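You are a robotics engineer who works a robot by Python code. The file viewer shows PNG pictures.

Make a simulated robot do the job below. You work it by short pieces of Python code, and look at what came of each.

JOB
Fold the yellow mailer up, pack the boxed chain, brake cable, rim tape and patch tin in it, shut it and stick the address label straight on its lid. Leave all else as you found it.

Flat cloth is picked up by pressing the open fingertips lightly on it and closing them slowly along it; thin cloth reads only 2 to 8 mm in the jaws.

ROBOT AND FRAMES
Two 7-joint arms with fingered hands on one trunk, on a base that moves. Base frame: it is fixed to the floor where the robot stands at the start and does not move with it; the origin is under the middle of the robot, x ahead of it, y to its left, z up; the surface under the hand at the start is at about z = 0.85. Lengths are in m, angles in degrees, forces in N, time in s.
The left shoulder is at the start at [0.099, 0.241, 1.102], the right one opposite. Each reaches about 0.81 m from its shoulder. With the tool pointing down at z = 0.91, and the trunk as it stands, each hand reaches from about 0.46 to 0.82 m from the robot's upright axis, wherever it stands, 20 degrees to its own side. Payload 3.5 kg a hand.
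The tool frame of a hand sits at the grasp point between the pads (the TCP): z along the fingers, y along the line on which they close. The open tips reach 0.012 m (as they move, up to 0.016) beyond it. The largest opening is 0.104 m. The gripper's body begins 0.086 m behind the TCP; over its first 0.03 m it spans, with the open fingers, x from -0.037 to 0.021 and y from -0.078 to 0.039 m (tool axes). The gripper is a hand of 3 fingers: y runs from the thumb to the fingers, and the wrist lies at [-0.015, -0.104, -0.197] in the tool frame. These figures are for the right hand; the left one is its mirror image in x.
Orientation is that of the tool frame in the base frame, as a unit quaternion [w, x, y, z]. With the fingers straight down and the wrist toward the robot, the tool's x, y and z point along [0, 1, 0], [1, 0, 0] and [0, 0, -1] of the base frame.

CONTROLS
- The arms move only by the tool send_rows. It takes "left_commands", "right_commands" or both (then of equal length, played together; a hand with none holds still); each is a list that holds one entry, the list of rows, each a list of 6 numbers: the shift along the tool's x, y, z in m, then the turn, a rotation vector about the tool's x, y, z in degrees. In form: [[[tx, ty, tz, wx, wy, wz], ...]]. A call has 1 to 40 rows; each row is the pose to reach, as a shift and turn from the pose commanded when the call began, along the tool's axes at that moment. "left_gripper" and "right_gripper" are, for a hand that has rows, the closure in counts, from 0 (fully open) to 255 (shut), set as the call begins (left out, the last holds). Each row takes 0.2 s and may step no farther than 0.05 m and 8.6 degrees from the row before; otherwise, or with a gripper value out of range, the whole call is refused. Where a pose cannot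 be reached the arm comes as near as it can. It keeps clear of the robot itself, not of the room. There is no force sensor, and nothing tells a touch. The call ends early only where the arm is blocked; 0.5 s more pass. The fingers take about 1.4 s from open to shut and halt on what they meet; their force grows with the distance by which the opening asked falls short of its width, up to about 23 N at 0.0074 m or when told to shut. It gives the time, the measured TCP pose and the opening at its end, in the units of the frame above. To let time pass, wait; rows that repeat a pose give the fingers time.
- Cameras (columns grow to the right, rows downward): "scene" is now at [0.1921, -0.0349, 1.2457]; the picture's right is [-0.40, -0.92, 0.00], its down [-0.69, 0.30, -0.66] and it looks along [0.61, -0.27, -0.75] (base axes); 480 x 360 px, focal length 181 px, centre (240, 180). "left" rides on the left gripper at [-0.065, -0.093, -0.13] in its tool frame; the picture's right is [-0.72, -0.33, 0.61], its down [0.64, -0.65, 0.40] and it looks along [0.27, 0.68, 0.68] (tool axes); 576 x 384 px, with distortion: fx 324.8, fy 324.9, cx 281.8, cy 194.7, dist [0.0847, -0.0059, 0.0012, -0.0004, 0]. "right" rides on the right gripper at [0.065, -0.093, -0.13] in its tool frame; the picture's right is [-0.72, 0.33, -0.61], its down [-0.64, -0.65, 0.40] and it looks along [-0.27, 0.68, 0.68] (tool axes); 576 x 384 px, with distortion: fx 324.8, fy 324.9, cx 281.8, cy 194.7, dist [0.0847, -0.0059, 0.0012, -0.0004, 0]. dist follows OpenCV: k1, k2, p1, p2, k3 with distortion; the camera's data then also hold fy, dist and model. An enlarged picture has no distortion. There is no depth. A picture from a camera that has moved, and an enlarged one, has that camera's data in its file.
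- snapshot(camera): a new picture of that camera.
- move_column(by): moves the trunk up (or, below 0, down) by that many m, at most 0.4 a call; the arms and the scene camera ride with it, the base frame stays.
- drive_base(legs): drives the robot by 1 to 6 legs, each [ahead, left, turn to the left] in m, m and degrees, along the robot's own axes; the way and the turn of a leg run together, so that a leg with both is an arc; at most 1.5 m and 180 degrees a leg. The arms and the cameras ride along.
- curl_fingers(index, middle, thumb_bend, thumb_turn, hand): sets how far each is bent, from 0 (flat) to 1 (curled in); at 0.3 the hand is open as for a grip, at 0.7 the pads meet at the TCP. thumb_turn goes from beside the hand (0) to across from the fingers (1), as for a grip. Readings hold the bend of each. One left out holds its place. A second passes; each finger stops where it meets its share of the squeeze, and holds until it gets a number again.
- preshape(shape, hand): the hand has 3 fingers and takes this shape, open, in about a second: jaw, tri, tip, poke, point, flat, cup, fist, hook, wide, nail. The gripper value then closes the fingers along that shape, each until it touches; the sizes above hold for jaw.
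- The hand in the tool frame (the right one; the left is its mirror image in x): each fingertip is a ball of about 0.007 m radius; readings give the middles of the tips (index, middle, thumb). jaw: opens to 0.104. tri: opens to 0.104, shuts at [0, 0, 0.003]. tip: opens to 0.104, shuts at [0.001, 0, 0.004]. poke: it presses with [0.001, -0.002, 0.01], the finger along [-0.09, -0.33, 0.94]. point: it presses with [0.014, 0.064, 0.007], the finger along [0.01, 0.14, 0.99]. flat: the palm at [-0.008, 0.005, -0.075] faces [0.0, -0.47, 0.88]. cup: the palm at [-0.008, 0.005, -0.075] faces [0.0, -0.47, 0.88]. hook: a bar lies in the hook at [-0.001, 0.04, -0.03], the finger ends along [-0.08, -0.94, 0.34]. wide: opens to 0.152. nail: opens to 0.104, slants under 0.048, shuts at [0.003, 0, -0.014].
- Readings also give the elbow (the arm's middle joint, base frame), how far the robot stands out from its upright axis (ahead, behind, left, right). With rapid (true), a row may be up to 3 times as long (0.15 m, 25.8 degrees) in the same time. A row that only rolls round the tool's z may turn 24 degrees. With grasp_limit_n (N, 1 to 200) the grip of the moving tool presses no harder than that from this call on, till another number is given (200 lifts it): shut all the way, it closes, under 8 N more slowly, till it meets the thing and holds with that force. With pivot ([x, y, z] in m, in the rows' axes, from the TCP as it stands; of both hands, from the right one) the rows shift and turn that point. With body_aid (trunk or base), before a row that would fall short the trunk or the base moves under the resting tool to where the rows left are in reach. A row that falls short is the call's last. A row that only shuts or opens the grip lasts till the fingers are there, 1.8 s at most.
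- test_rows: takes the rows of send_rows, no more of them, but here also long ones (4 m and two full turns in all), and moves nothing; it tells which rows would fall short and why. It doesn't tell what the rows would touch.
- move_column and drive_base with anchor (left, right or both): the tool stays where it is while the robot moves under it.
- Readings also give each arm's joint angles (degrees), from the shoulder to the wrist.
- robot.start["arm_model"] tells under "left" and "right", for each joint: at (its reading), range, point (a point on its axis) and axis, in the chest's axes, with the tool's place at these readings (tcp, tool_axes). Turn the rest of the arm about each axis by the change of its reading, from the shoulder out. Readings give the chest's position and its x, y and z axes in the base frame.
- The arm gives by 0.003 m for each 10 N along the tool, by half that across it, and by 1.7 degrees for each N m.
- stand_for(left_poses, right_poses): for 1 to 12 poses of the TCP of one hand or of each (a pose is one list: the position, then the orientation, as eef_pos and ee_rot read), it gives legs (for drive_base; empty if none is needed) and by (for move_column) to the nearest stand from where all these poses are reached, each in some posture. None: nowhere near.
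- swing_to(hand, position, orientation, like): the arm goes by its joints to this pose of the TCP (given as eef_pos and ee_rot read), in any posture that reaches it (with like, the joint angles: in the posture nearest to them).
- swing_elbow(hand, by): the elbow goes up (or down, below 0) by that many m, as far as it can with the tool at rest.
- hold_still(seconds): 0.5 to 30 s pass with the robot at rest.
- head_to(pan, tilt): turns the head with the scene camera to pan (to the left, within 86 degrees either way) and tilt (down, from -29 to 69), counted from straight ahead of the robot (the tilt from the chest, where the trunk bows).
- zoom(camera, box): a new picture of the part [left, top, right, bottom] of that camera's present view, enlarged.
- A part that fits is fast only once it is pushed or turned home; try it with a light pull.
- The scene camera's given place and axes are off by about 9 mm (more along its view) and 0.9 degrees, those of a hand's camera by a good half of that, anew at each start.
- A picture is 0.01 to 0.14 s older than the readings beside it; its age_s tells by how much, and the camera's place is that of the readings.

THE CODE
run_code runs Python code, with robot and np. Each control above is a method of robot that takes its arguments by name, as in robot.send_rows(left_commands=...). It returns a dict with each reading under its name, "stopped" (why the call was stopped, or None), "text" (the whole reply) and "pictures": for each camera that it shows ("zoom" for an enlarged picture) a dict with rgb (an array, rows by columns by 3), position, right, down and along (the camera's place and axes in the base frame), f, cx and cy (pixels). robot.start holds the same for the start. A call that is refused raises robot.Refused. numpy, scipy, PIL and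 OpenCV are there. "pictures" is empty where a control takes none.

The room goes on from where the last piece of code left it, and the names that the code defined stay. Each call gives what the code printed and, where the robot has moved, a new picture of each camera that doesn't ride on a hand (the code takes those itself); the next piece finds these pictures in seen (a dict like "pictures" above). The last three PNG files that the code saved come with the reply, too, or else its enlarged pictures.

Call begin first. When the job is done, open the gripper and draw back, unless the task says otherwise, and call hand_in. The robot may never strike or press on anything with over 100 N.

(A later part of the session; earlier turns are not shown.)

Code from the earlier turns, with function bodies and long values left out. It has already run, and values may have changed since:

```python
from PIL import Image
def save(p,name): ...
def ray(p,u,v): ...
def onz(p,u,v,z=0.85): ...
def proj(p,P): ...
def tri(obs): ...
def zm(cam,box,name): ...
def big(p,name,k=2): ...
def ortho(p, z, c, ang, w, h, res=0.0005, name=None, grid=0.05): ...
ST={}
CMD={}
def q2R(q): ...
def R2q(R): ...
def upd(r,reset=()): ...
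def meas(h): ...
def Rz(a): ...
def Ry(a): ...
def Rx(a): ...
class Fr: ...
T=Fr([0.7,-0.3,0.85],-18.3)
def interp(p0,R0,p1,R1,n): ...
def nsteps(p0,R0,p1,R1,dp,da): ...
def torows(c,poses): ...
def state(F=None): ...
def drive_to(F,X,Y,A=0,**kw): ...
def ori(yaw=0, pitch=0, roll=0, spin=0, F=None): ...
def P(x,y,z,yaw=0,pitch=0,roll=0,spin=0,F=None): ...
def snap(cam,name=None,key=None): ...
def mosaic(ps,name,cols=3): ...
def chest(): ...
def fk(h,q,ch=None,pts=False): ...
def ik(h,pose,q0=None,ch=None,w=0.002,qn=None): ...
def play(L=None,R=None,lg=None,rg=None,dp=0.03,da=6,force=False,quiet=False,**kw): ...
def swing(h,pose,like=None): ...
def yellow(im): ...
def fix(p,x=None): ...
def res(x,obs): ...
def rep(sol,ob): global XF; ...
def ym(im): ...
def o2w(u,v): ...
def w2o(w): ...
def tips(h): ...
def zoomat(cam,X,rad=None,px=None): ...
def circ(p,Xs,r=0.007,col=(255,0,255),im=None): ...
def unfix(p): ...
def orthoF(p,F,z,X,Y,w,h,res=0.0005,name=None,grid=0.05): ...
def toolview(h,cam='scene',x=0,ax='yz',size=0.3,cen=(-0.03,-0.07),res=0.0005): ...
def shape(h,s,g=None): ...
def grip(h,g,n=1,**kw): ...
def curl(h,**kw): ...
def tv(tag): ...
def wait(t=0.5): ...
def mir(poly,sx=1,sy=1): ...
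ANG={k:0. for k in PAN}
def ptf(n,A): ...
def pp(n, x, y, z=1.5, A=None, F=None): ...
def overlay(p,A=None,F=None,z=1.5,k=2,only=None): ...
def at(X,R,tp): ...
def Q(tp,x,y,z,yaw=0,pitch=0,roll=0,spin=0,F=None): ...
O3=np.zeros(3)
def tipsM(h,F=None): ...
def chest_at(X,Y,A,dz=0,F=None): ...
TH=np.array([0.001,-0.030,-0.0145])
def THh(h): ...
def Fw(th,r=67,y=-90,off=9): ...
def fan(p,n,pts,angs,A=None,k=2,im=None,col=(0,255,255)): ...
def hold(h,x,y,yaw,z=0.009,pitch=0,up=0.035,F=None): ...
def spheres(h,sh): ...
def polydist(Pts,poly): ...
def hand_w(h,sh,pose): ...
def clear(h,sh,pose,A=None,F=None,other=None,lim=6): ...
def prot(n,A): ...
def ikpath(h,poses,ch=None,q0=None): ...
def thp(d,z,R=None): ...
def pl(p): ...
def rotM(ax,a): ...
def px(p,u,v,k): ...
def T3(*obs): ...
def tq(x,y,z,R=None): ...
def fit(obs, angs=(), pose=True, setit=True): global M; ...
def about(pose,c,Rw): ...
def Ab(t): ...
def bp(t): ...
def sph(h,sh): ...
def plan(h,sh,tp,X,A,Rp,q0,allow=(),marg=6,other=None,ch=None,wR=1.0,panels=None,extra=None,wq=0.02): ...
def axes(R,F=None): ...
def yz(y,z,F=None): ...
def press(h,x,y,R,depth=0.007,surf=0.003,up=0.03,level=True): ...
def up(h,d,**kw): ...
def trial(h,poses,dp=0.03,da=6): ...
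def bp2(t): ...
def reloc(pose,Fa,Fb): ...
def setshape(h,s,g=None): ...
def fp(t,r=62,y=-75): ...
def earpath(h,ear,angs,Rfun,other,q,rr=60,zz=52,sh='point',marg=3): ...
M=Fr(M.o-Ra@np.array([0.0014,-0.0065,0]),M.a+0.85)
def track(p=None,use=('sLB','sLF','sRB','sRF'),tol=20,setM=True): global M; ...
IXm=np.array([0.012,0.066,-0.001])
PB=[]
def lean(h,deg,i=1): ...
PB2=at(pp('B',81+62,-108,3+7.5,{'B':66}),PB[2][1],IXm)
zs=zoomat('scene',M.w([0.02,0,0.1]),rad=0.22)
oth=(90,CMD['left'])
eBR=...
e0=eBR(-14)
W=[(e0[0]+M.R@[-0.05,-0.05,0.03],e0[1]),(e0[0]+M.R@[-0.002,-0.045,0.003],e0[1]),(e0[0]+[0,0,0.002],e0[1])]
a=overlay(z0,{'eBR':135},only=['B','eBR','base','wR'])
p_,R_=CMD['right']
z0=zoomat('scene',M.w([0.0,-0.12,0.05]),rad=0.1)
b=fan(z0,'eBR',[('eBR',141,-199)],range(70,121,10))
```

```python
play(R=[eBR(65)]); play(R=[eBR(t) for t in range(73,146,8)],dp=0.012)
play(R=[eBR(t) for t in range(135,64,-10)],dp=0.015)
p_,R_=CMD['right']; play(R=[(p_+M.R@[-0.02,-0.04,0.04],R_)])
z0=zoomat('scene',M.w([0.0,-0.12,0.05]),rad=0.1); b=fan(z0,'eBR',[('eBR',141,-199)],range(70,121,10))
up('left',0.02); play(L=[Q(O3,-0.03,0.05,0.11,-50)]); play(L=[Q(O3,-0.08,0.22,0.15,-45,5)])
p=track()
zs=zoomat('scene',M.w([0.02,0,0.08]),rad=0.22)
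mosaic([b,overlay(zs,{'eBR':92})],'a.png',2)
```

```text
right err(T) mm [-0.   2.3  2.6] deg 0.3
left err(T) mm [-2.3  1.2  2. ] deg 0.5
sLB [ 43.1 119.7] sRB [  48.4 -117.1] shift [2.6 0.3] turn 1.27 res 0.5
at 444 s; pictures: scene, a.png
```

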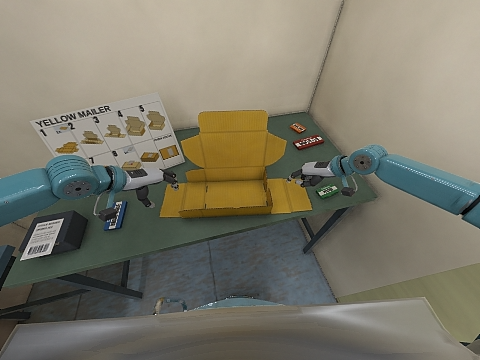

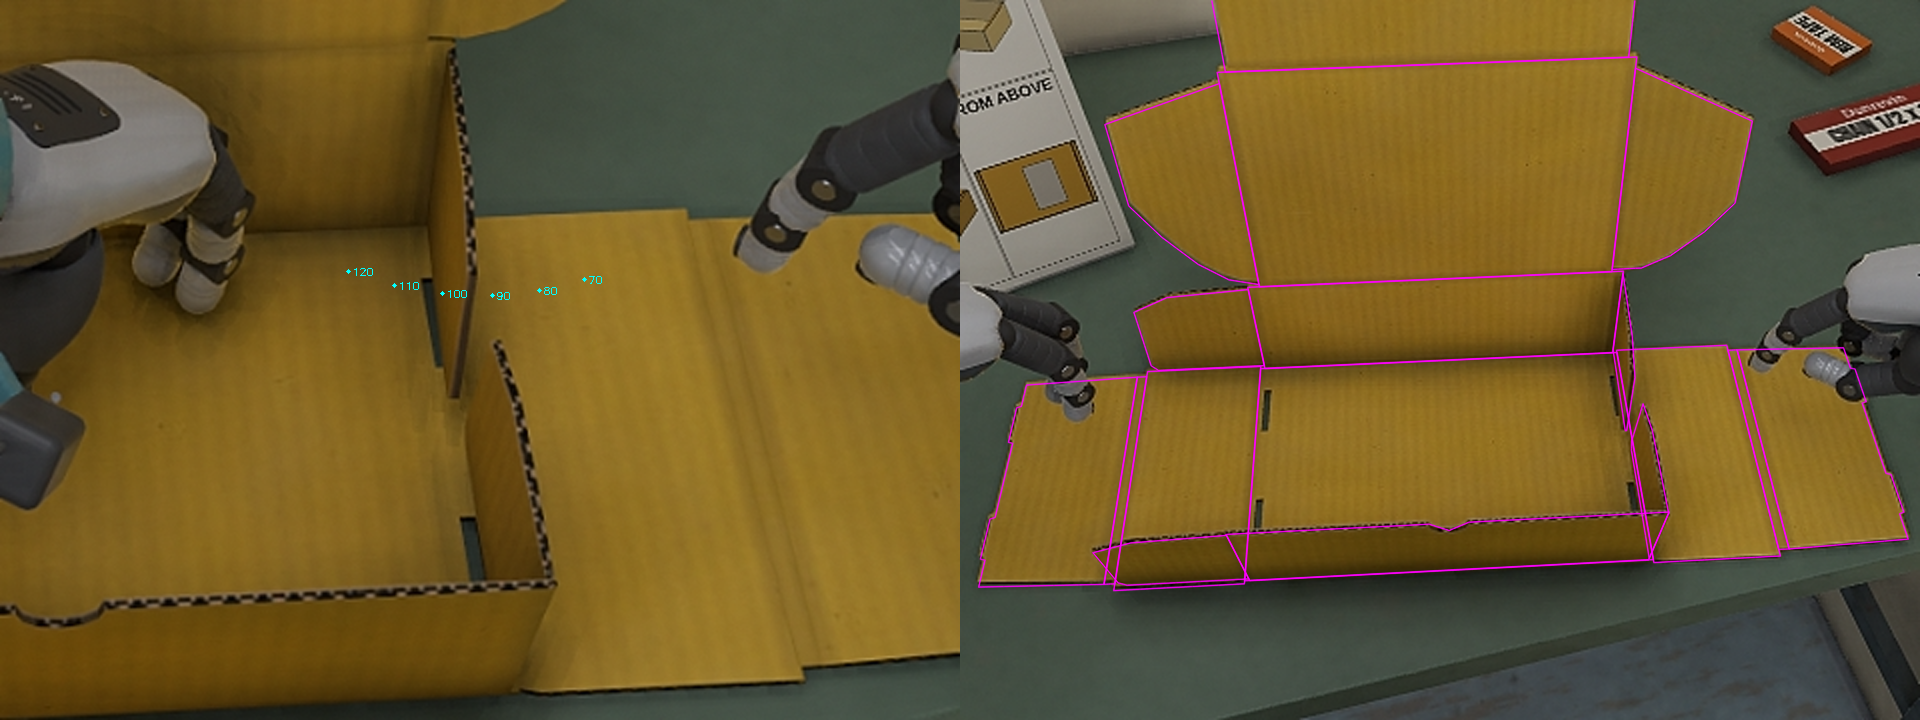

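```python
ANG.update(eBR=93,eFR=91,F=82,B=84.5)
play(R=[Q(O3,-0.04,-0.22,0.14,50,0)])
setshape('left','point'); setshape('right','jaw',50)
play(R=[Q(O3,-0.005,-0.025,0.115,62,0)])
print(clear('right',50,Q(O3,-0.005,-0.025,0.01,62),lim=15))
press('right',-0.005,-0.025,ori(62,F=M),depth=0.007)
oth=(50,CMD['right'])
eFL=earpath('left','eFL',[-15,15,45,75,105,145],lambda t:ori(-np.interp(t,[0,140],[35,70]),-5,F=M),oth,np.array(ST['left_joint angles']),rr=62,zz=42)
eBL=earpath('left','eBL',[-14,10,35,60,85,110,145],lambda t:ori(-np.interp(t,[0,140],[38,62]),np.interp(t,[0,60],[10,0]),F=M),oth,np.array(ST['left_joint angles']),rr=62,zz=38)
state()
```

```text
left point [[-0.0135, 0.0627, -0.0003], [0.01, -0.0064, -0.0572], [-0.0169, 0.0311, -0.0267]]
right jaw [[0.0064, 0.0489, 0.0044], [-0.0111, 0.0488, 0.003], [-0.0003, -0.0484, 0.0031]]
[(-4.3, 'middle3', 'base'), (-3.5, 'index3', 'base'), (-2.5, 'thumb3', 'base'), (-1.3, 'middle3', 'table'), (7.8, 'middle2', 'base'), (9.0, 'index2', 'base')]
right press tips [[13.8, 22.0, 9.6], [28.2, 12.3, 10.2], [-27.1, -69.0, 9.8]] dz 5.7
-15 0.3 [ 41.  63. -75. 120.  42. -45.  28.] y[ 0.78 -0.61 -0.11] z[-0.12  0.03 -0.99] []
15 2.0 [ 26.  63. -68. 118.   7. -33.  46.] y[ 0.8  -0.58  0.17] z[ 0.19 -0.02 -0.98] [(-1.4, 'index2', 'eFL'), (-0.5, 'index3', 'eFL')]
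45 0.9 [ 42.  59. -74. 112.  35. -35.  25.] y[ 0.76 -0.65  0.06] z[ 0.08  0.   -1.  ] [(-0.7, 'index2', 'eFL'), (-0.1, 'index3', 'eFL')]
75 0.4 [ 53.  52. -78. 103.  56. -44.   4.] y[ 0.64 -0.77 -0.07] z[-0.    0.09 -1.  ] [(-0.2, 'index2', 'eFL'), (0.2, 'index3', 'eFL')]
105 0.1 [ 57.  45. -78.  96.  67. -46. -11.] y[ 0.51 -0.86 -0.09] z[-0.02  0.09 -1.  ] [(0.2, 'index3', 'eFL'), (2.3, 'index2', 'eFL')]
145 0.0 [ 58.  40. -80.  93.  72. -48. -20.] y[ 0.36 -0.93 -0.09] z[-0.02  0.09 -1.  ] [(0.2, 'index3', 'eFL'), (3.6, 'thumb3', 'eFL')]
-14 0.7 [ 53.  41. -75.  73.  63. -24.  -1.] y[ 0.81 -0.57  0.16] z[ 0.15 -0.06 -0.99] [(3.3, 'index1', 'eBL'), (3.7, 'index2', 'eBL'), (3.8, 'thumb3', 'eBL')]
10 0.7 [ 54.  41. -71.  70.  83. -38. -20.] y[ 0.78 -0.63  0.02] z[-0.05 -0.09 -1.  ] [(-0.8, 'index2', 'eBL'), (0.2, 'index3', 'eBL')]
35 0.0 [ 52.  45. -72.  79.  79. -33. -20.] y[ 0.71 -0.7   0.07] z[ 0.04 -0.06 -1.  ] [(0.2, 'index3', 'eBL'), (1.1, 'index2', 'eBL')]
60 0.0 [ 54.  45. -74.  83.  76. -38. -18.] y[ 0.66 -0.75  0.01] z[-0.   -0.01 -1.  ] [(0.2, 'index3', 'eBL'), (3.7, 'index2', 'eBL')]
85 0.0 [ 54.  44. -75.  85.  75. -39. -18.] y[ 0.61 -0.79  0.  ] z[-0. -0. -1.] [(0.2, 'index3', 'eBL'), (2.8, 'index2', 'eBL')]
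110 0.0 [ 55.  40. -75.  83.  75. -41. -21.] y[ 0.55 -0.83  0.  ] z[ 0.01  0.   -1.  ] [(0.2, 'index3', 'eBL'), (1.2, 'index2', 'eBL')]
145 0.1 [ 56.  33. -75.  75.  78. -39. -28.] y[ 0.5  -0.87  0.04] z[ 0.05 -0.01 -1.  ] [(-0.6, 'index2', 'eBL'), (-0.0, 'index3', 'eBL')]
t 456.4 base [-0.5891  0.011 ] -11.8 chest [-0.5743  0.0094  0.4675]
left [-0.1324  0.1268  0.1533] y [ 0.52 -0.85  0.09] z [ 0.05 -0.07 -1.  ] gap 0.0959 point q [56.1, 66.4, -72.4, 119.0, 63.6, -40.7, 8.2] elb [-0.33  0.48  0.38]
right [-0.1103 -0.13    0.0134] y [0.64 0.76 0.01] z [ 0.01  0.01 -1.  ] gap 0.0843 jaw q [52.5, 20.8, -73.2, 70.5, 67.0, -42.0, -21.1] elb [-0.4  -0.36  0.28]
at 456 s; pictures: scene
```

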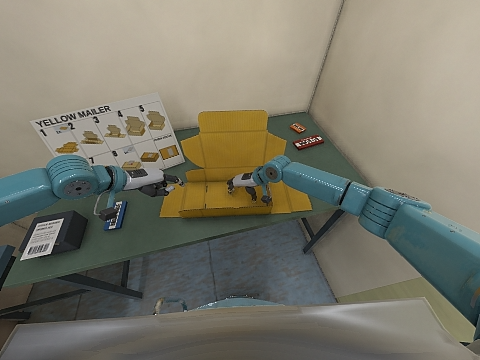

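```python
e0=eFL(-16)
W=[(e0[0]+[0,0,0.07],e0[1]),e0]
for a in trial('left',W): print(clear('left','point',a),end='')
play(L=W,dp=0.025)
play(L=[eFL(t) for t in range(-10,51,10)],dp=0.012)
z0=zoomat('scene',M.w([-0.03,0.12,0.05]),rad=0.11); a=overlay(z0,{'eFL':50},only=['F','eFL','base','iL'])
mosaic([a,snap('right')],'a.png',2)
```

```text
4 every row is in reach
[][][][(5.8, 'index2', 'eFL')]
at 462 s; pictures: scene, a.png
```

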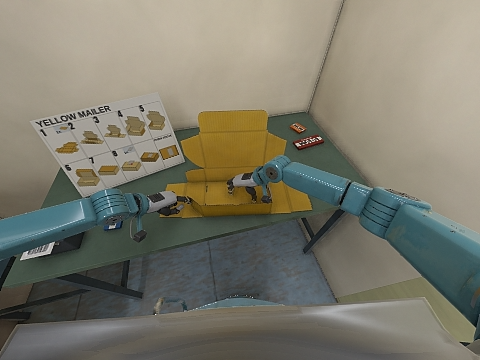

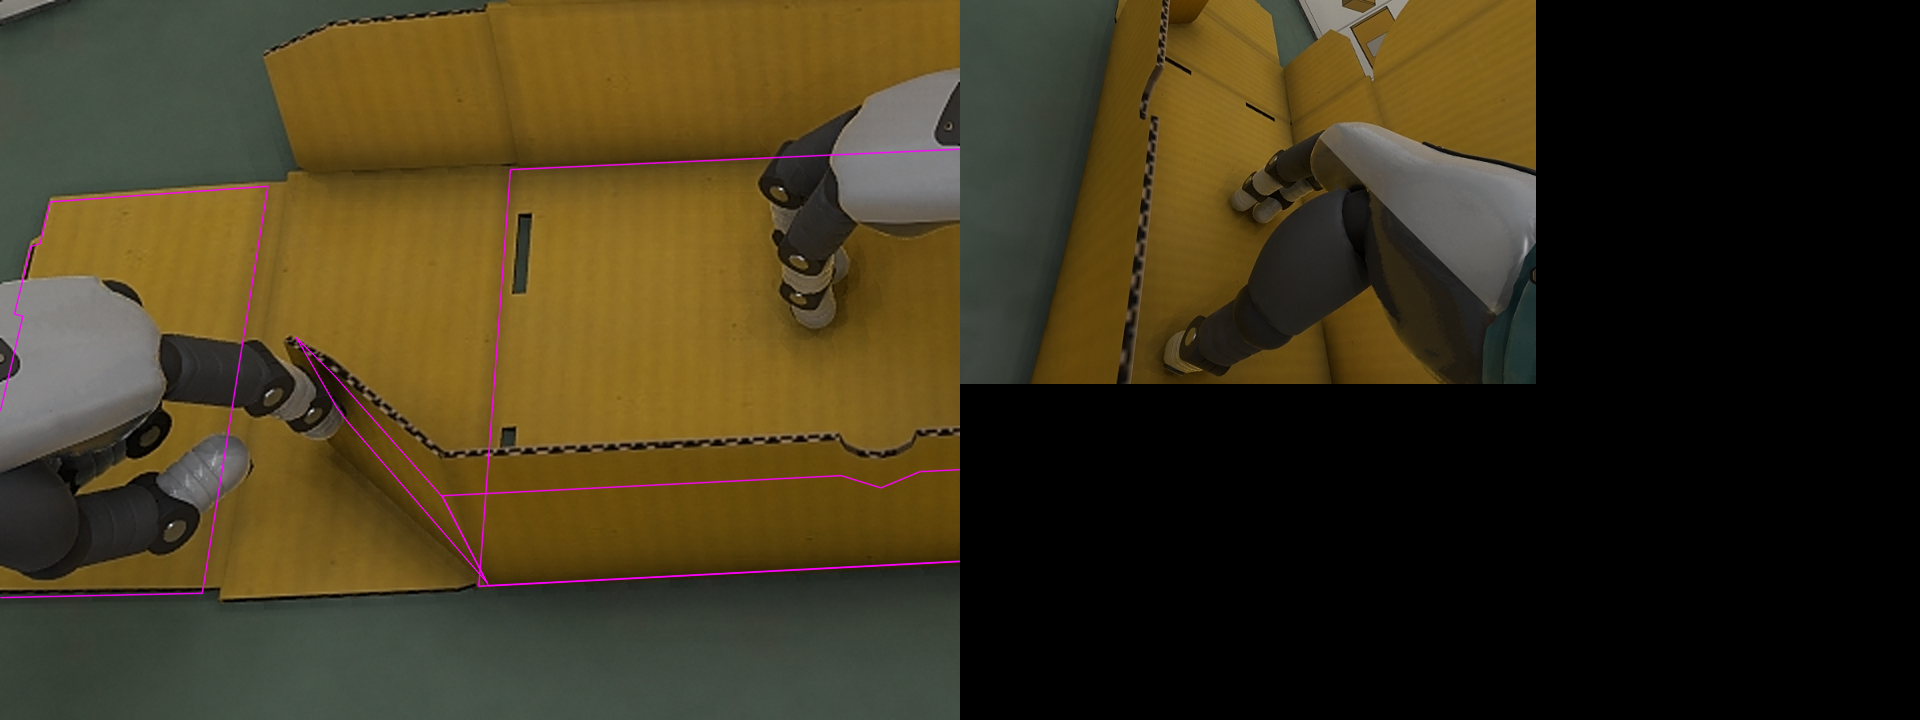

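```python
play(L=[eFL(t) for t in range(58,143,7)],dp=0.012)
play(L=[eFL(t) for t in range(130,64,-10)],dp=0.015)
p_,R_=CMD['left']; play(L=[(p_+M.R@[0.0,0.04,0.04],R_)])
z0=zoomat('scene',M.w([0.0,0.12,0.05]),rad=0.11); a=fan(z0,'eFL',[('eFL',-141,199)],range(70,121,10),im=overlay(z0,only=['F','B','eBL','base','iL']))
ANG.update(eFL=90)
e0=eBL(-14)
W=[(e0[0]+M.R@[-0.05,0.05,0.03],e0[1]),(e0[0]+M.R@[-0.002,0.045,0.003],e0[1]),(e0[0]+[0,0,0.002],e0[1])]
for x in trial('left',W): print(clear('left','point',x),end='')
mosaic([a],'a.png',1)
```

```text
left err(T) mm [-0.1  2.1  2.4] deg 0.3
6 every row is in reach
[][][][][][(0.7, 'thumb3', 'eBL')]
at 467 s; pictures: scene, a.png
```

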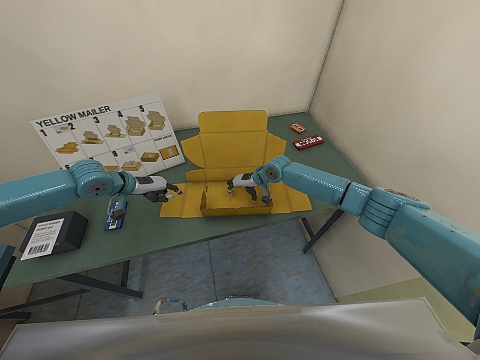

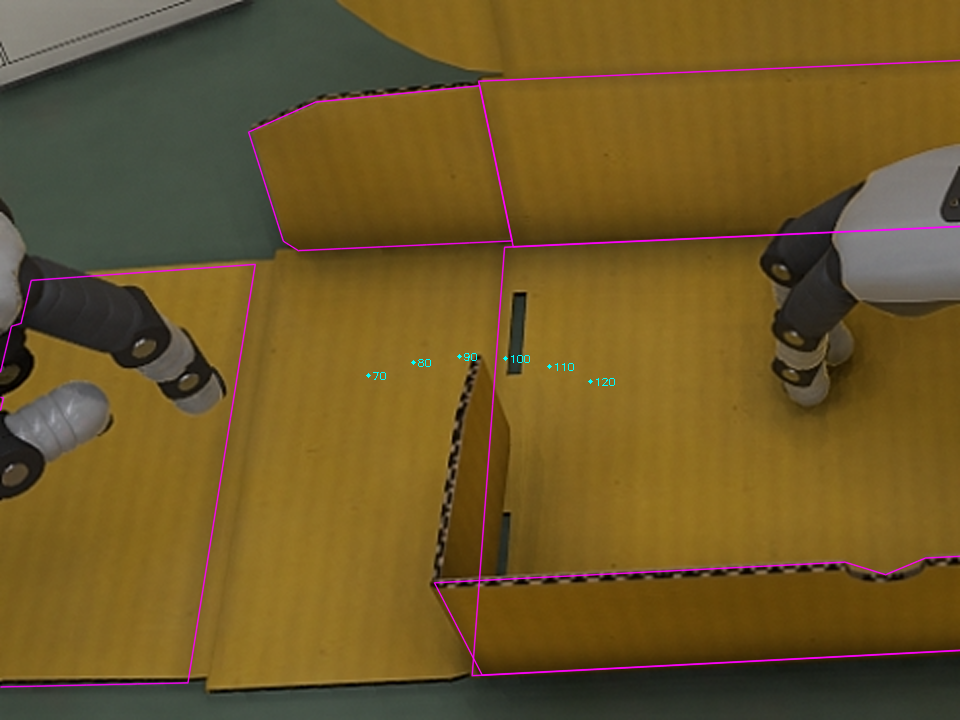

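```python
ANG.update(eFL=94)
play(L=W,dp=0.02)
z0=zoomat('scene',M.w([0.04,0.12,0.05]),rad=0.11); a=overlay(z0,only=['B','eBL','base','wL'])
play(L=[eBL(t) for t in range(-10,46,8)],dp=0.012)
z0=zoomat('scene',M.w([0.04,0.12,0.05]),rad=0.11); b=overlay(z0,{'eBL':45},only=['B','eBL','base','wL'])
mosaic([a,b],'a.png',2)
```

```text
at 472 s; pictures: scene, a.png
```

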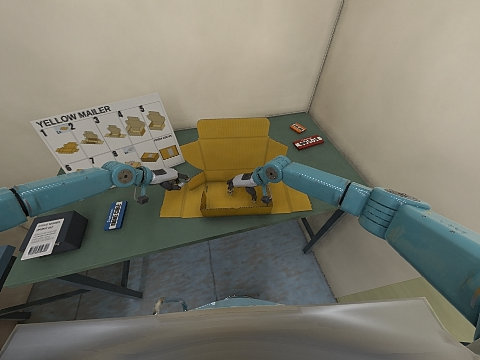

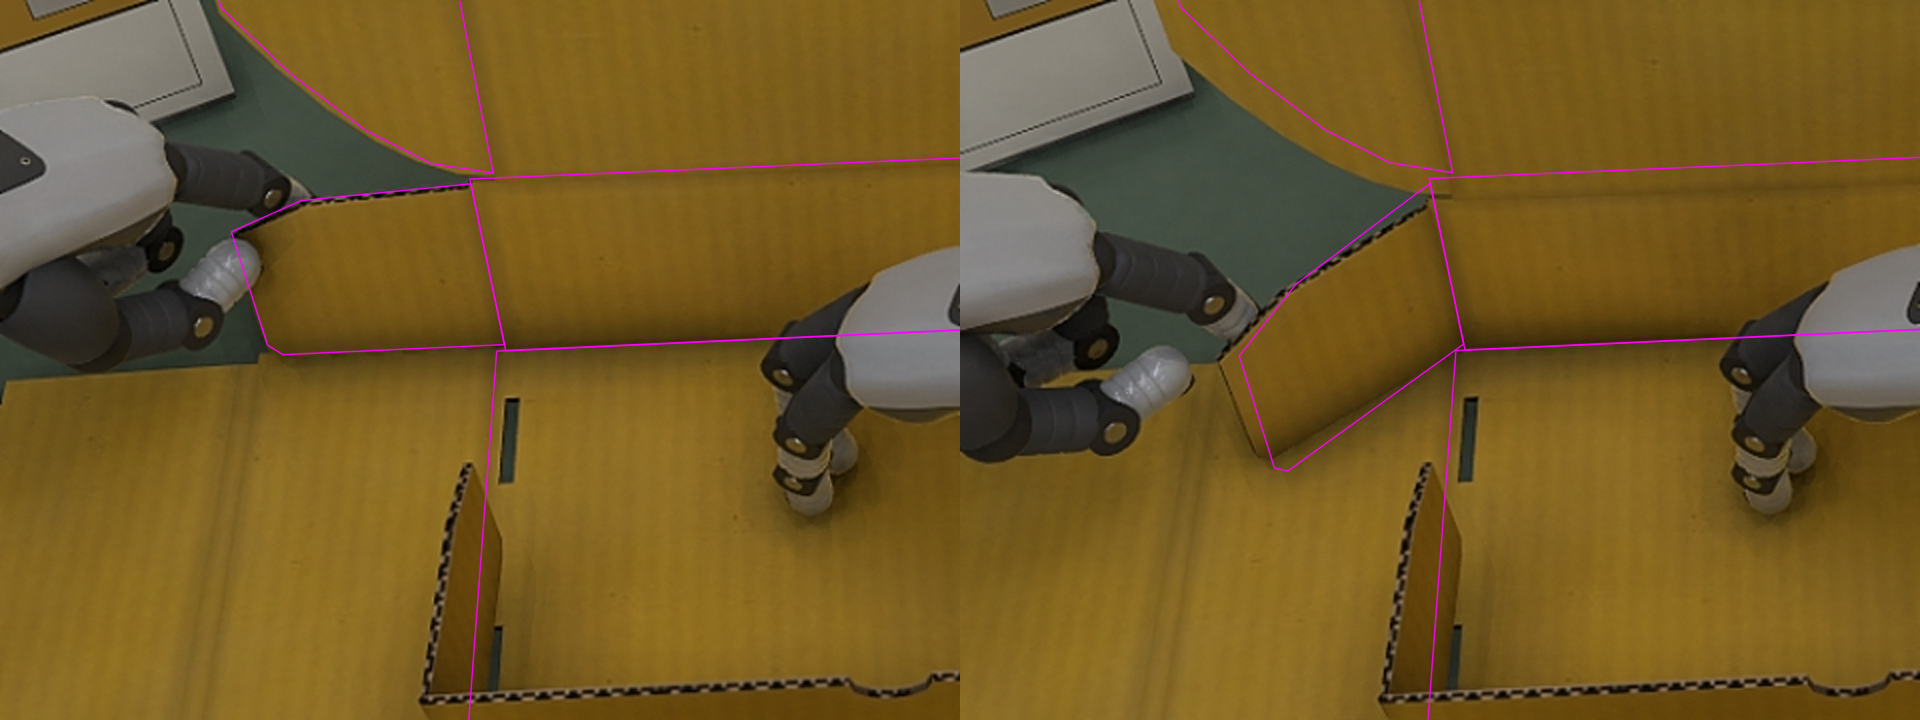

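```python
play(L=[eBL(t) for t in range(52,144,7)],dp=0.012)
play(L=[eBL(t) for t in range(135,64,-10)],dp=0.015)
p_,R_=CMD['left']; play(L=[(p_+M.R@[-0.03,0.04,0.05],R_)])
ANG.update(eBL=92)
up('right',0.02); play(R=[Q(O3,-0.02,-0.04,0.12,62)]); play(R=[Q(O3,-0.08,-0.25,0.13,50,5)])
p=track()
zs=zoomat('scene',M.w([0.02,0,0.08]),rad=0.2); Image.fromarray(overlay(zs)).save('a.png'); print(T.l(M.o),M.a-T.a)
```

```text
left err(T) mm [1.7 1.9 1.6] deg 0.2
right err(T) mm [-2.4  1.7  2.6] deg 0.1
sLB [ 45.8 117.3] sRB [  43.  -118.3] shift [1.2 0. ] turn -0.67 res 1.1
[-0.1005 -0.1073  0.    ] -12.655333344267103
at 482 s; pictures: scene, a.png
```

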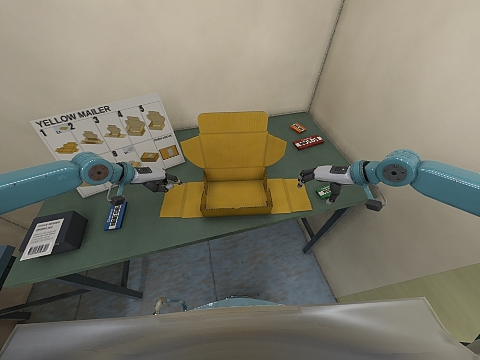

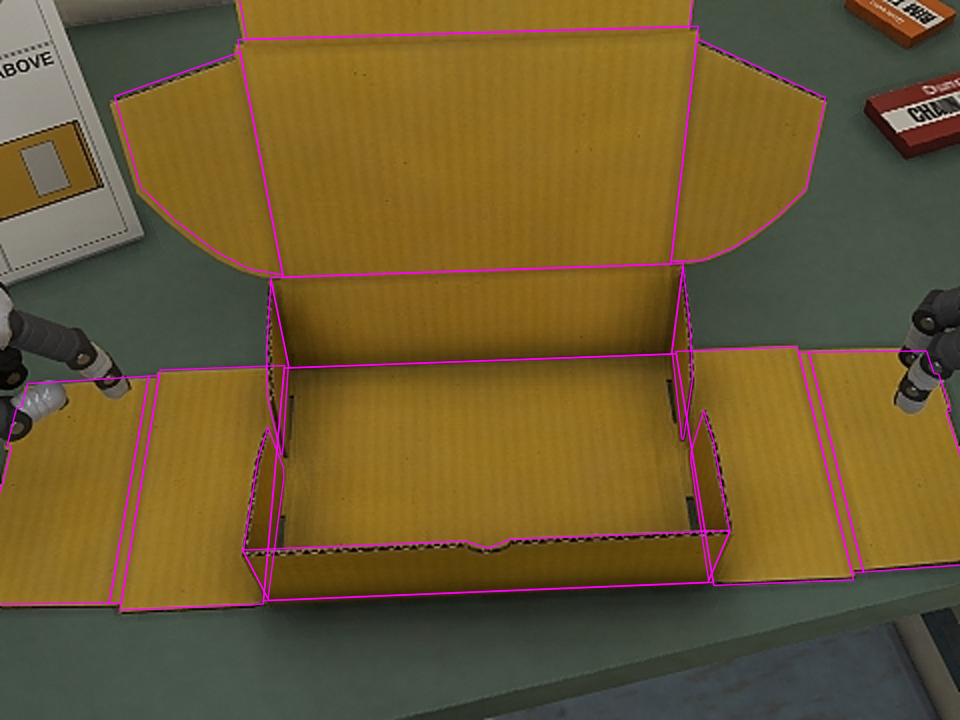

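```python
def hook(h):
    shape(h,'nail'); wait(1); grip(h,150); wait(1)
    for _ in range(3):
        curl(h,index=0,middle=0); wait(1)
        if max(ST[h+'_bend'][:2])<0.03: break
    print(h,'hook',ST[h+'_fingertips'],ST[h+'_bend'])
play(R=[Q(O3,-0.07,-0.33,0.14,70,10)]); hook('right')
setshape('left','jaw',150)
W=[Q(O3,-0.075,0.1,0.14,-20,4),Q(O3,-0.089,-0.035,0.125,0,5),Q(O3,-0.089,-0.035,0.06,0,5)]
for x in trial('left',W): print(clear('left',150,x,other=('th',CMD['right'])),end='')
```

```text
right hook [[0.0114, 0.0959, -0.0235], [-0.0109, 0.1053, -0.019], [0.001, -0.0301, -0.0147]] [0.0, 0.0, 0.4, 1.0]
left jaw [[-0.0066, 0.0277, 0.004], [0.0107, 0.0291, 0.0039], [-0.0005, -0.0295, 0.0025]]
9 every row is in reach
[][][][][][][][][]
at 499 s; pictures: scene
```

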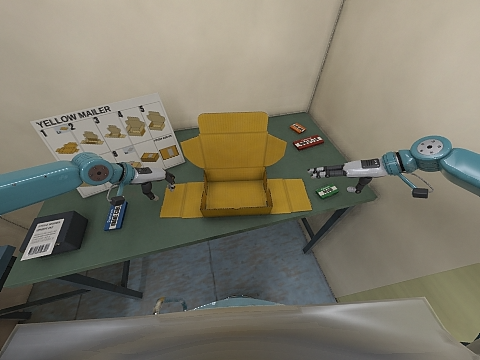

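```python
play(L=W[:2]); play(L=W[2:],dp=0.015)
grip('left',255); wait(0.5)
G0=CMD['left']; G1=(G0[0]+M.R@[0.008,0.006,0.026],rotM('x',-11)@rotM('y',5)@G0[1])
play(L=[G1],dp=0.008,da=2); wait(1)
zs=zoomat('scene',M.w([0.0,-0.1,0.06]),rad=0.2); zr=fix(snap('right'))
mosaic([overlay(zs,only=['base','iR','oR']),overlay(zr,k=1.6,only=['iR'])],'a.png',2); print(ST['left_finger_gap'])
```

```text
left err(T) mm [-1.7  0.7  2.4] deg 0.3
0.0003
at 509 s; pictures: scene, a.png
```

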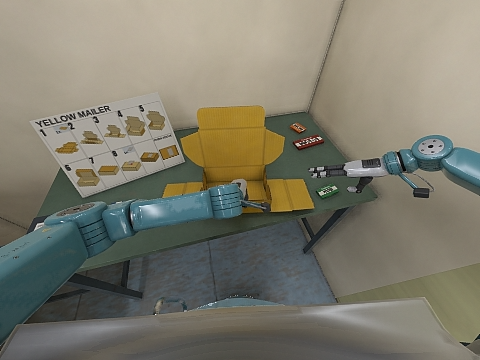

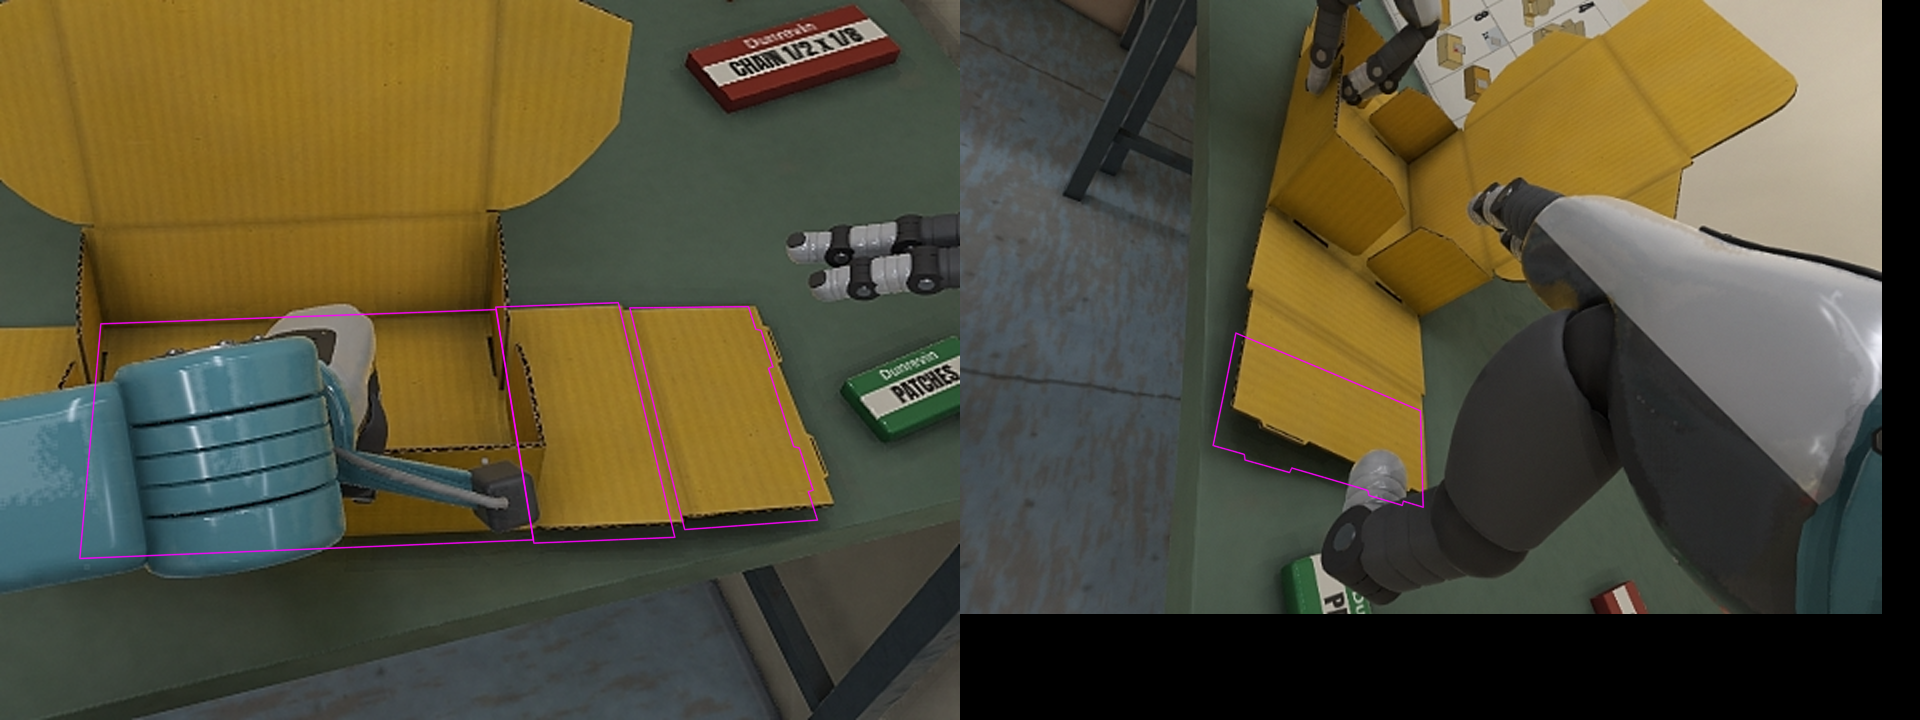

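```python
T3(px(zs,832,503,2),px(zr,1233-960,406,1.6))
G2=(G0[0]+M.R@[0.022,0.006,0.044],rotM('x',-14)@rotM('y',12)@G0[1])
play(L=[G2],dp=0.008,da=2); wait(1)
zs=zoomat('scene',M.w([0.0,-0.1,0.06]),rad=0.2); zr=fix(snap('right'))
mosaic([overlay(zs,only=['base','iR','oR']),overlay(zr,k=1.6,only=['iR'])],'a.png',2)
```

```text
[ -83.5 -280.6   35.2] [0.4 0.4]
at 511 s; pictures: scene, a.png
```

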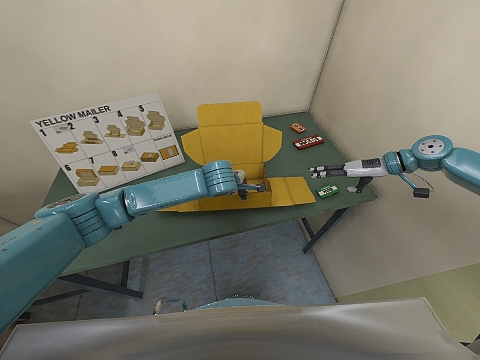

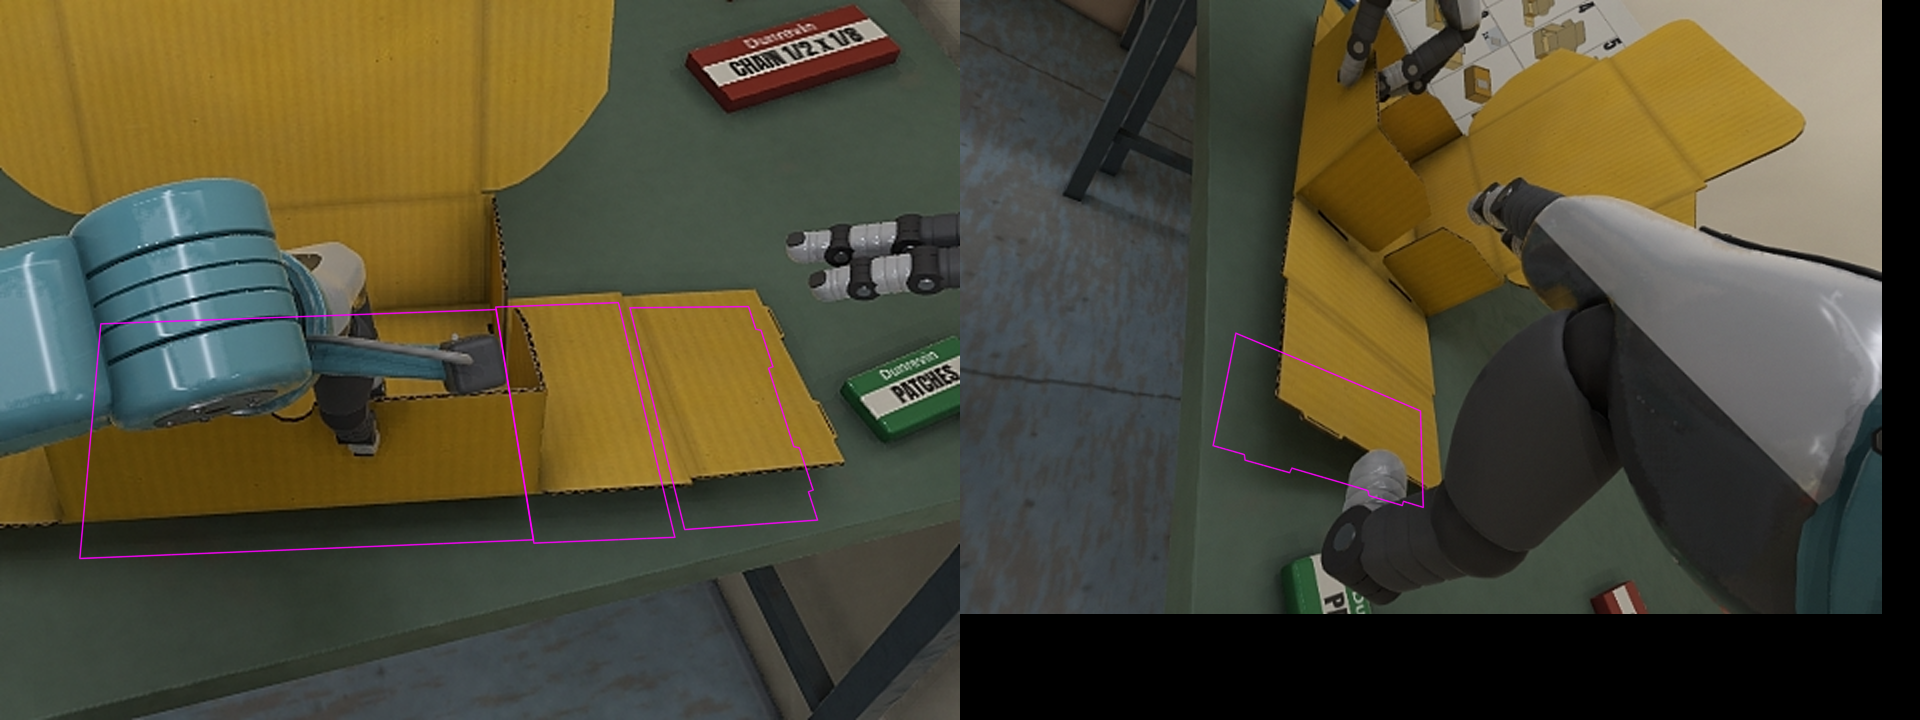

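```python
c1_=T3(px(zs,843,461,2),px(zr,1279-960,398,1.6)); c2_=T3(px(zs,755,290,2),px(zr,1441-960,487,1.6))
a_,b_=M.l(c1_),M.l(c2_); e=a_+(b_-a_)*0.2; print(e)
Rr=ori(78,18,F=M); zt=e[2]-0.022
play(R=[tq(e[0]-0.008,e[1]-0.022,0.10),tq(e[0]-0.008,e[1]-0.022,zt)],dp=0.02)
a=fix(snap('right'))
play(R=[tq(e[0],e[1]+0.009,zt)],dp=0.008); print(tipsM('right'))
b=fix(snap('right')); zs=zoomat('scene',M.w([-0.02,-0.24,0.04]),rad=0.1)
mosaic([a,b,zs],'a.png',3)
```

```text
[ -71.3 -282.6   58.1] [0.6 0.6]
[  69.7 -281.6   26.2] [0.2 0.2]
[-0.0431 -0.2824  0.0518]
[[ -29.9 -157.7   77.2]
 [  -5.1 -149.7   79.5]
 [ -45.3 -274.5   30.4]]
at 514 s; pictures: scene, a.png
```

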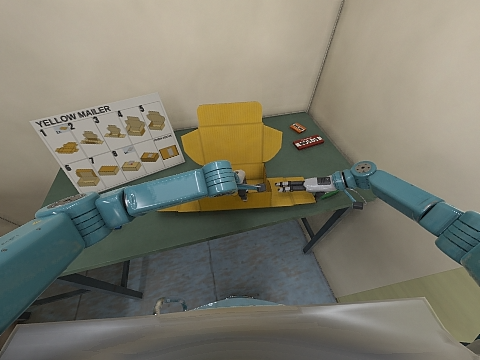

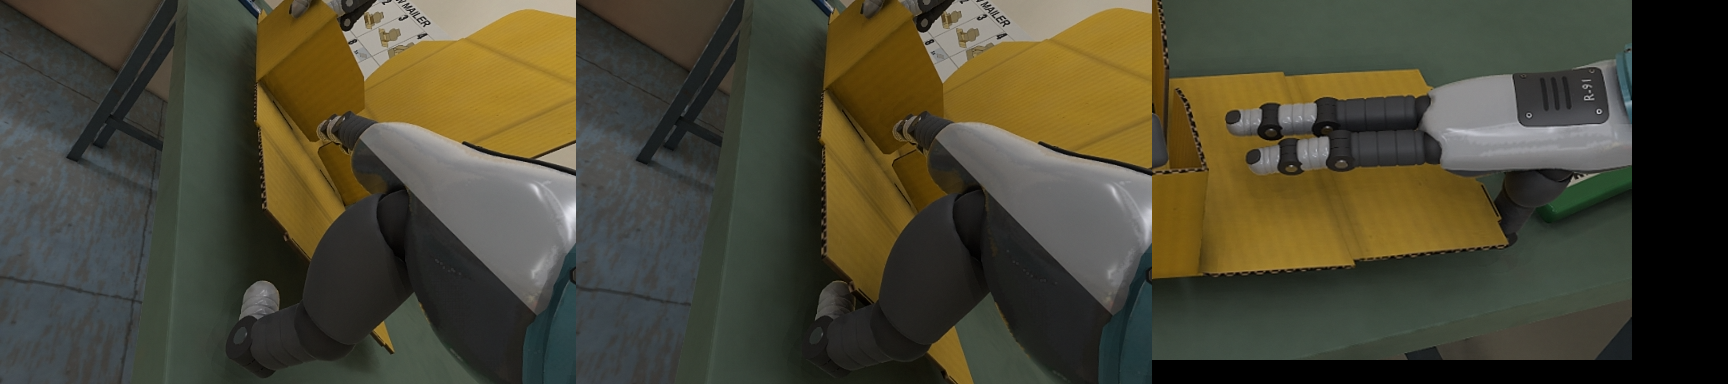

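```python
G0b=(G0[0]+M.R@[0.003,0.003,0.001],G0[1])
play(L=[G1,G0b],R=[tq(e[0],-0.272,zt),tq(e[0],-0.270,zt)],dp=0.008,da=2)
grip('left',150); wait(0.3); up('left',0.06)
p=track()
b=fix(snap('right')); zs=zoomat('scene',M.w([0.0,-0.1,0.06]),rad=0.2)
mosaic([overlay(zs,{'oR':12,'sR':2,'iR':2}),b],'a.png',2)
```

```text
Traceback (most recent call last):
  File "code105", line 4, in <module>
    grip('left',150); wait(0.3); up('left',0.06)
                      ~~~~^^^^^
  File "code24", line 2, in wait
    def wait(t=0.5): return upd(robot.hold_still(seconds=t))
                                ~~~~~~~~~~~~~~~~^^^^^^^^^^^
Refused: 0.3 is not a number from 0.5 to 30
at 519 s; pictures: scene
```

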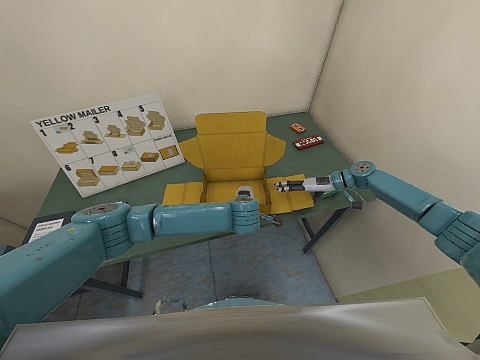

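```python
up('left',0.06); play(L=[Q(O3,-0.03,0.06,0.12,-50,0)],lg=60)
p=track()
b=fix(snap('right')); zs=zoomat('scene',M.w([0.0,-0.1,0.06]),rad=0.2)
mosaic([overlay(zs,{'oR':12,'sR':2,'iR':2}),b],'a.png',2)
```

```text
sRB [  43.4 -117.2] too few slots
at 522 s; pictures: scene, a.png
```

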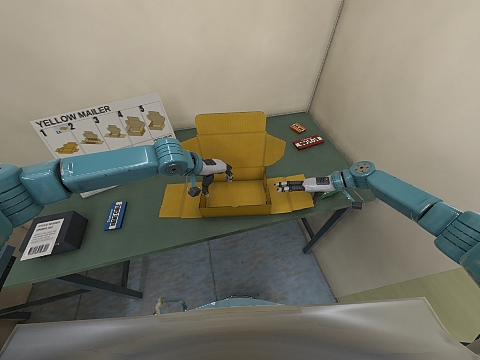

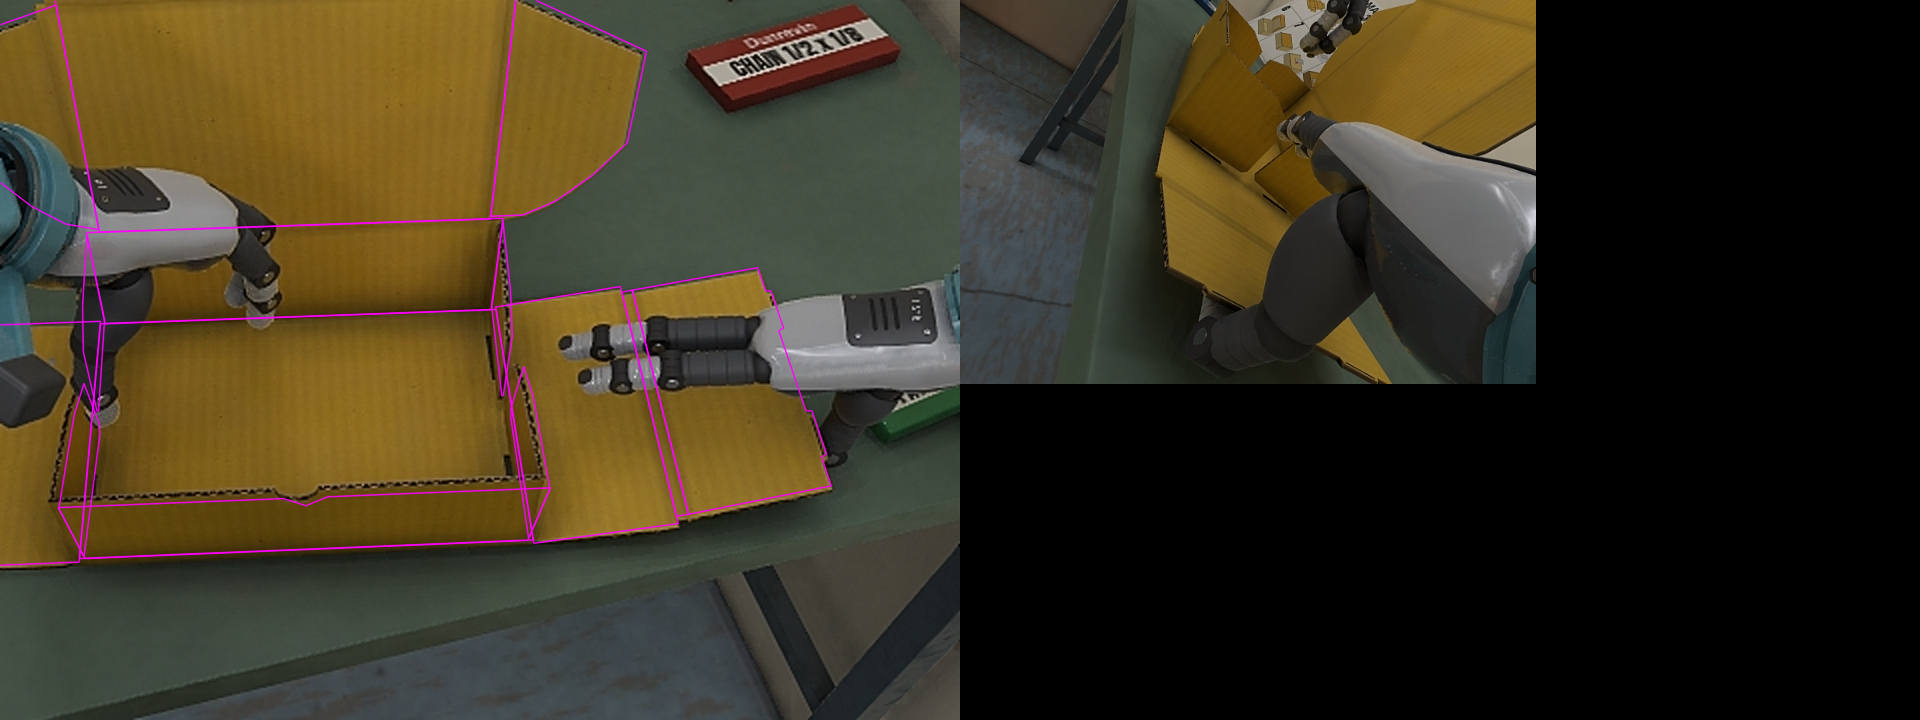

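```python
M=Fr(M.w([0,0.002,0]),M.a); ANG.update(F=85,B=85)
play(L=[Q(O3,-0.005,0.035,0.11,-68)])
press('left',-0.005,0.035,ori(-68,F=M),depth=0.006)
def As(s,t,e=None):
    e=np.interp(t,[12,35,90],[2,7,12]) if e is None else e
    return {'o'+s:t,'s'+s:e,'i'+s:e}
def sp_(t,e=None,x=-45): return at(pp('iR',x,-275,-7.3,As('R',t,e)),ori(78,18,F=M),TH)
for t in (12,30,50,70,90): print(t,(M.l(sp_(t)[0]+sp_(t)[1]@TH)*1000).round(),clear('right','th',sp_(t),As('R',t),other=(60,CMD['left'])))
print(tipsM('right'))
play(R=[sp_(t) for t in range(14,56,4)],dp=0.012)
b=fix(snap('right')); zs=zoomat('scene',M.w([0.0,-0.1,0.06]),rad=0.16)
mosaic([overlay(zs,As('R',54)),overlay(snap('left'),As('R',54),k=1.6,only=['oR','iR','eFR','eBR'])],'a.png',2)
```

```text
left press tips [[7.9, -9.5, 12.1], [24.2, -4.4, 12.2], [-22.0, 81.0, 11.7]] dz 7.1
12 [ -45. -273.   29.] [(0.0, 'thumb3', 'iR'), (2.5, 'thumb2', 'iR')]
30 [ -45. -253.   81.] [(-0.0, 'thumb3', 'iR')]
50 [ -45. -213.  123.] [(0.0, 'thumb3', 'iR')]
70 [ -45. -161.  147.] [(0.0, 'thumb3', 'iR')]
90 [ -45. -105.  149.] [(0.0, 'thumb3', 'iR')]
[[ -29.2 -156.9   76.9]
 [  -5.5 -151.2   74.9]
 [ -44.3 -271.6   28.8]]
at 529 s; pictures: scene, a.png
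```

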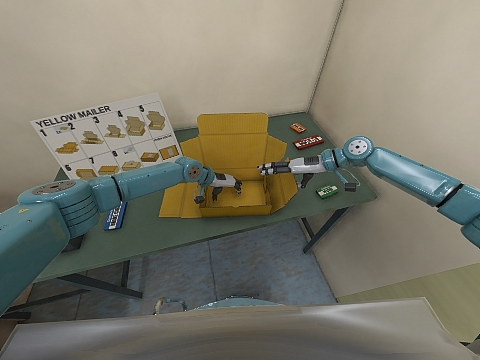

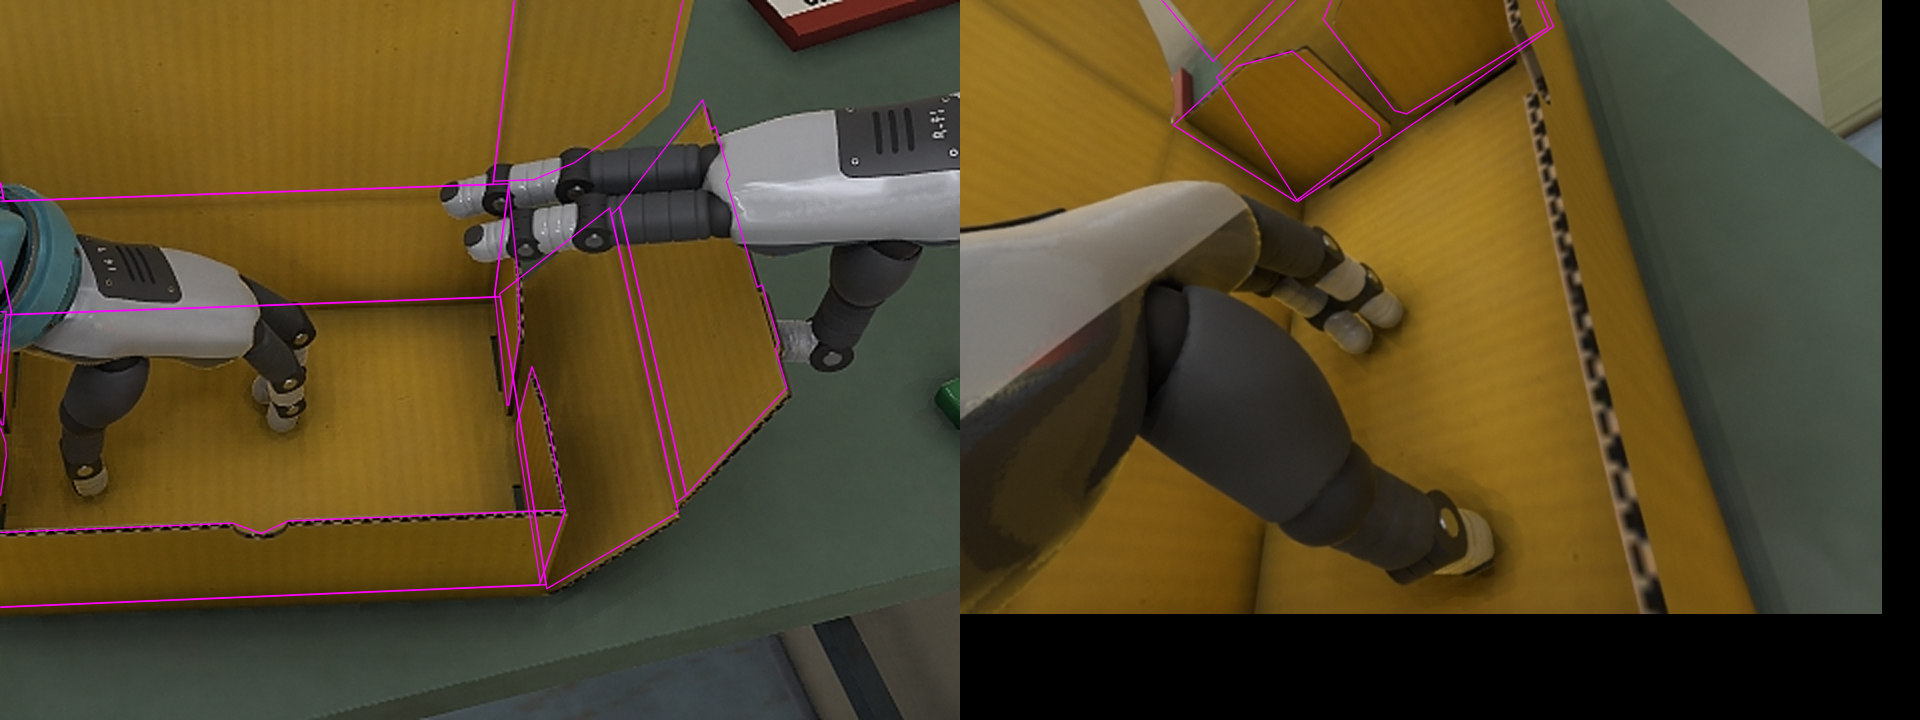

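```python
zs=zoomat('scene',M.w([0.06,-0.14,0.15]),rad=0.13); zr=fix(snap('right'))
mosaic([overlay(zs,As('R',54)),overlay(zr,As('R',54),k=1.6,only=['wR','iR','lid'])],'a.png',2)
```

```text
at 529 s; pictures: a.png
```

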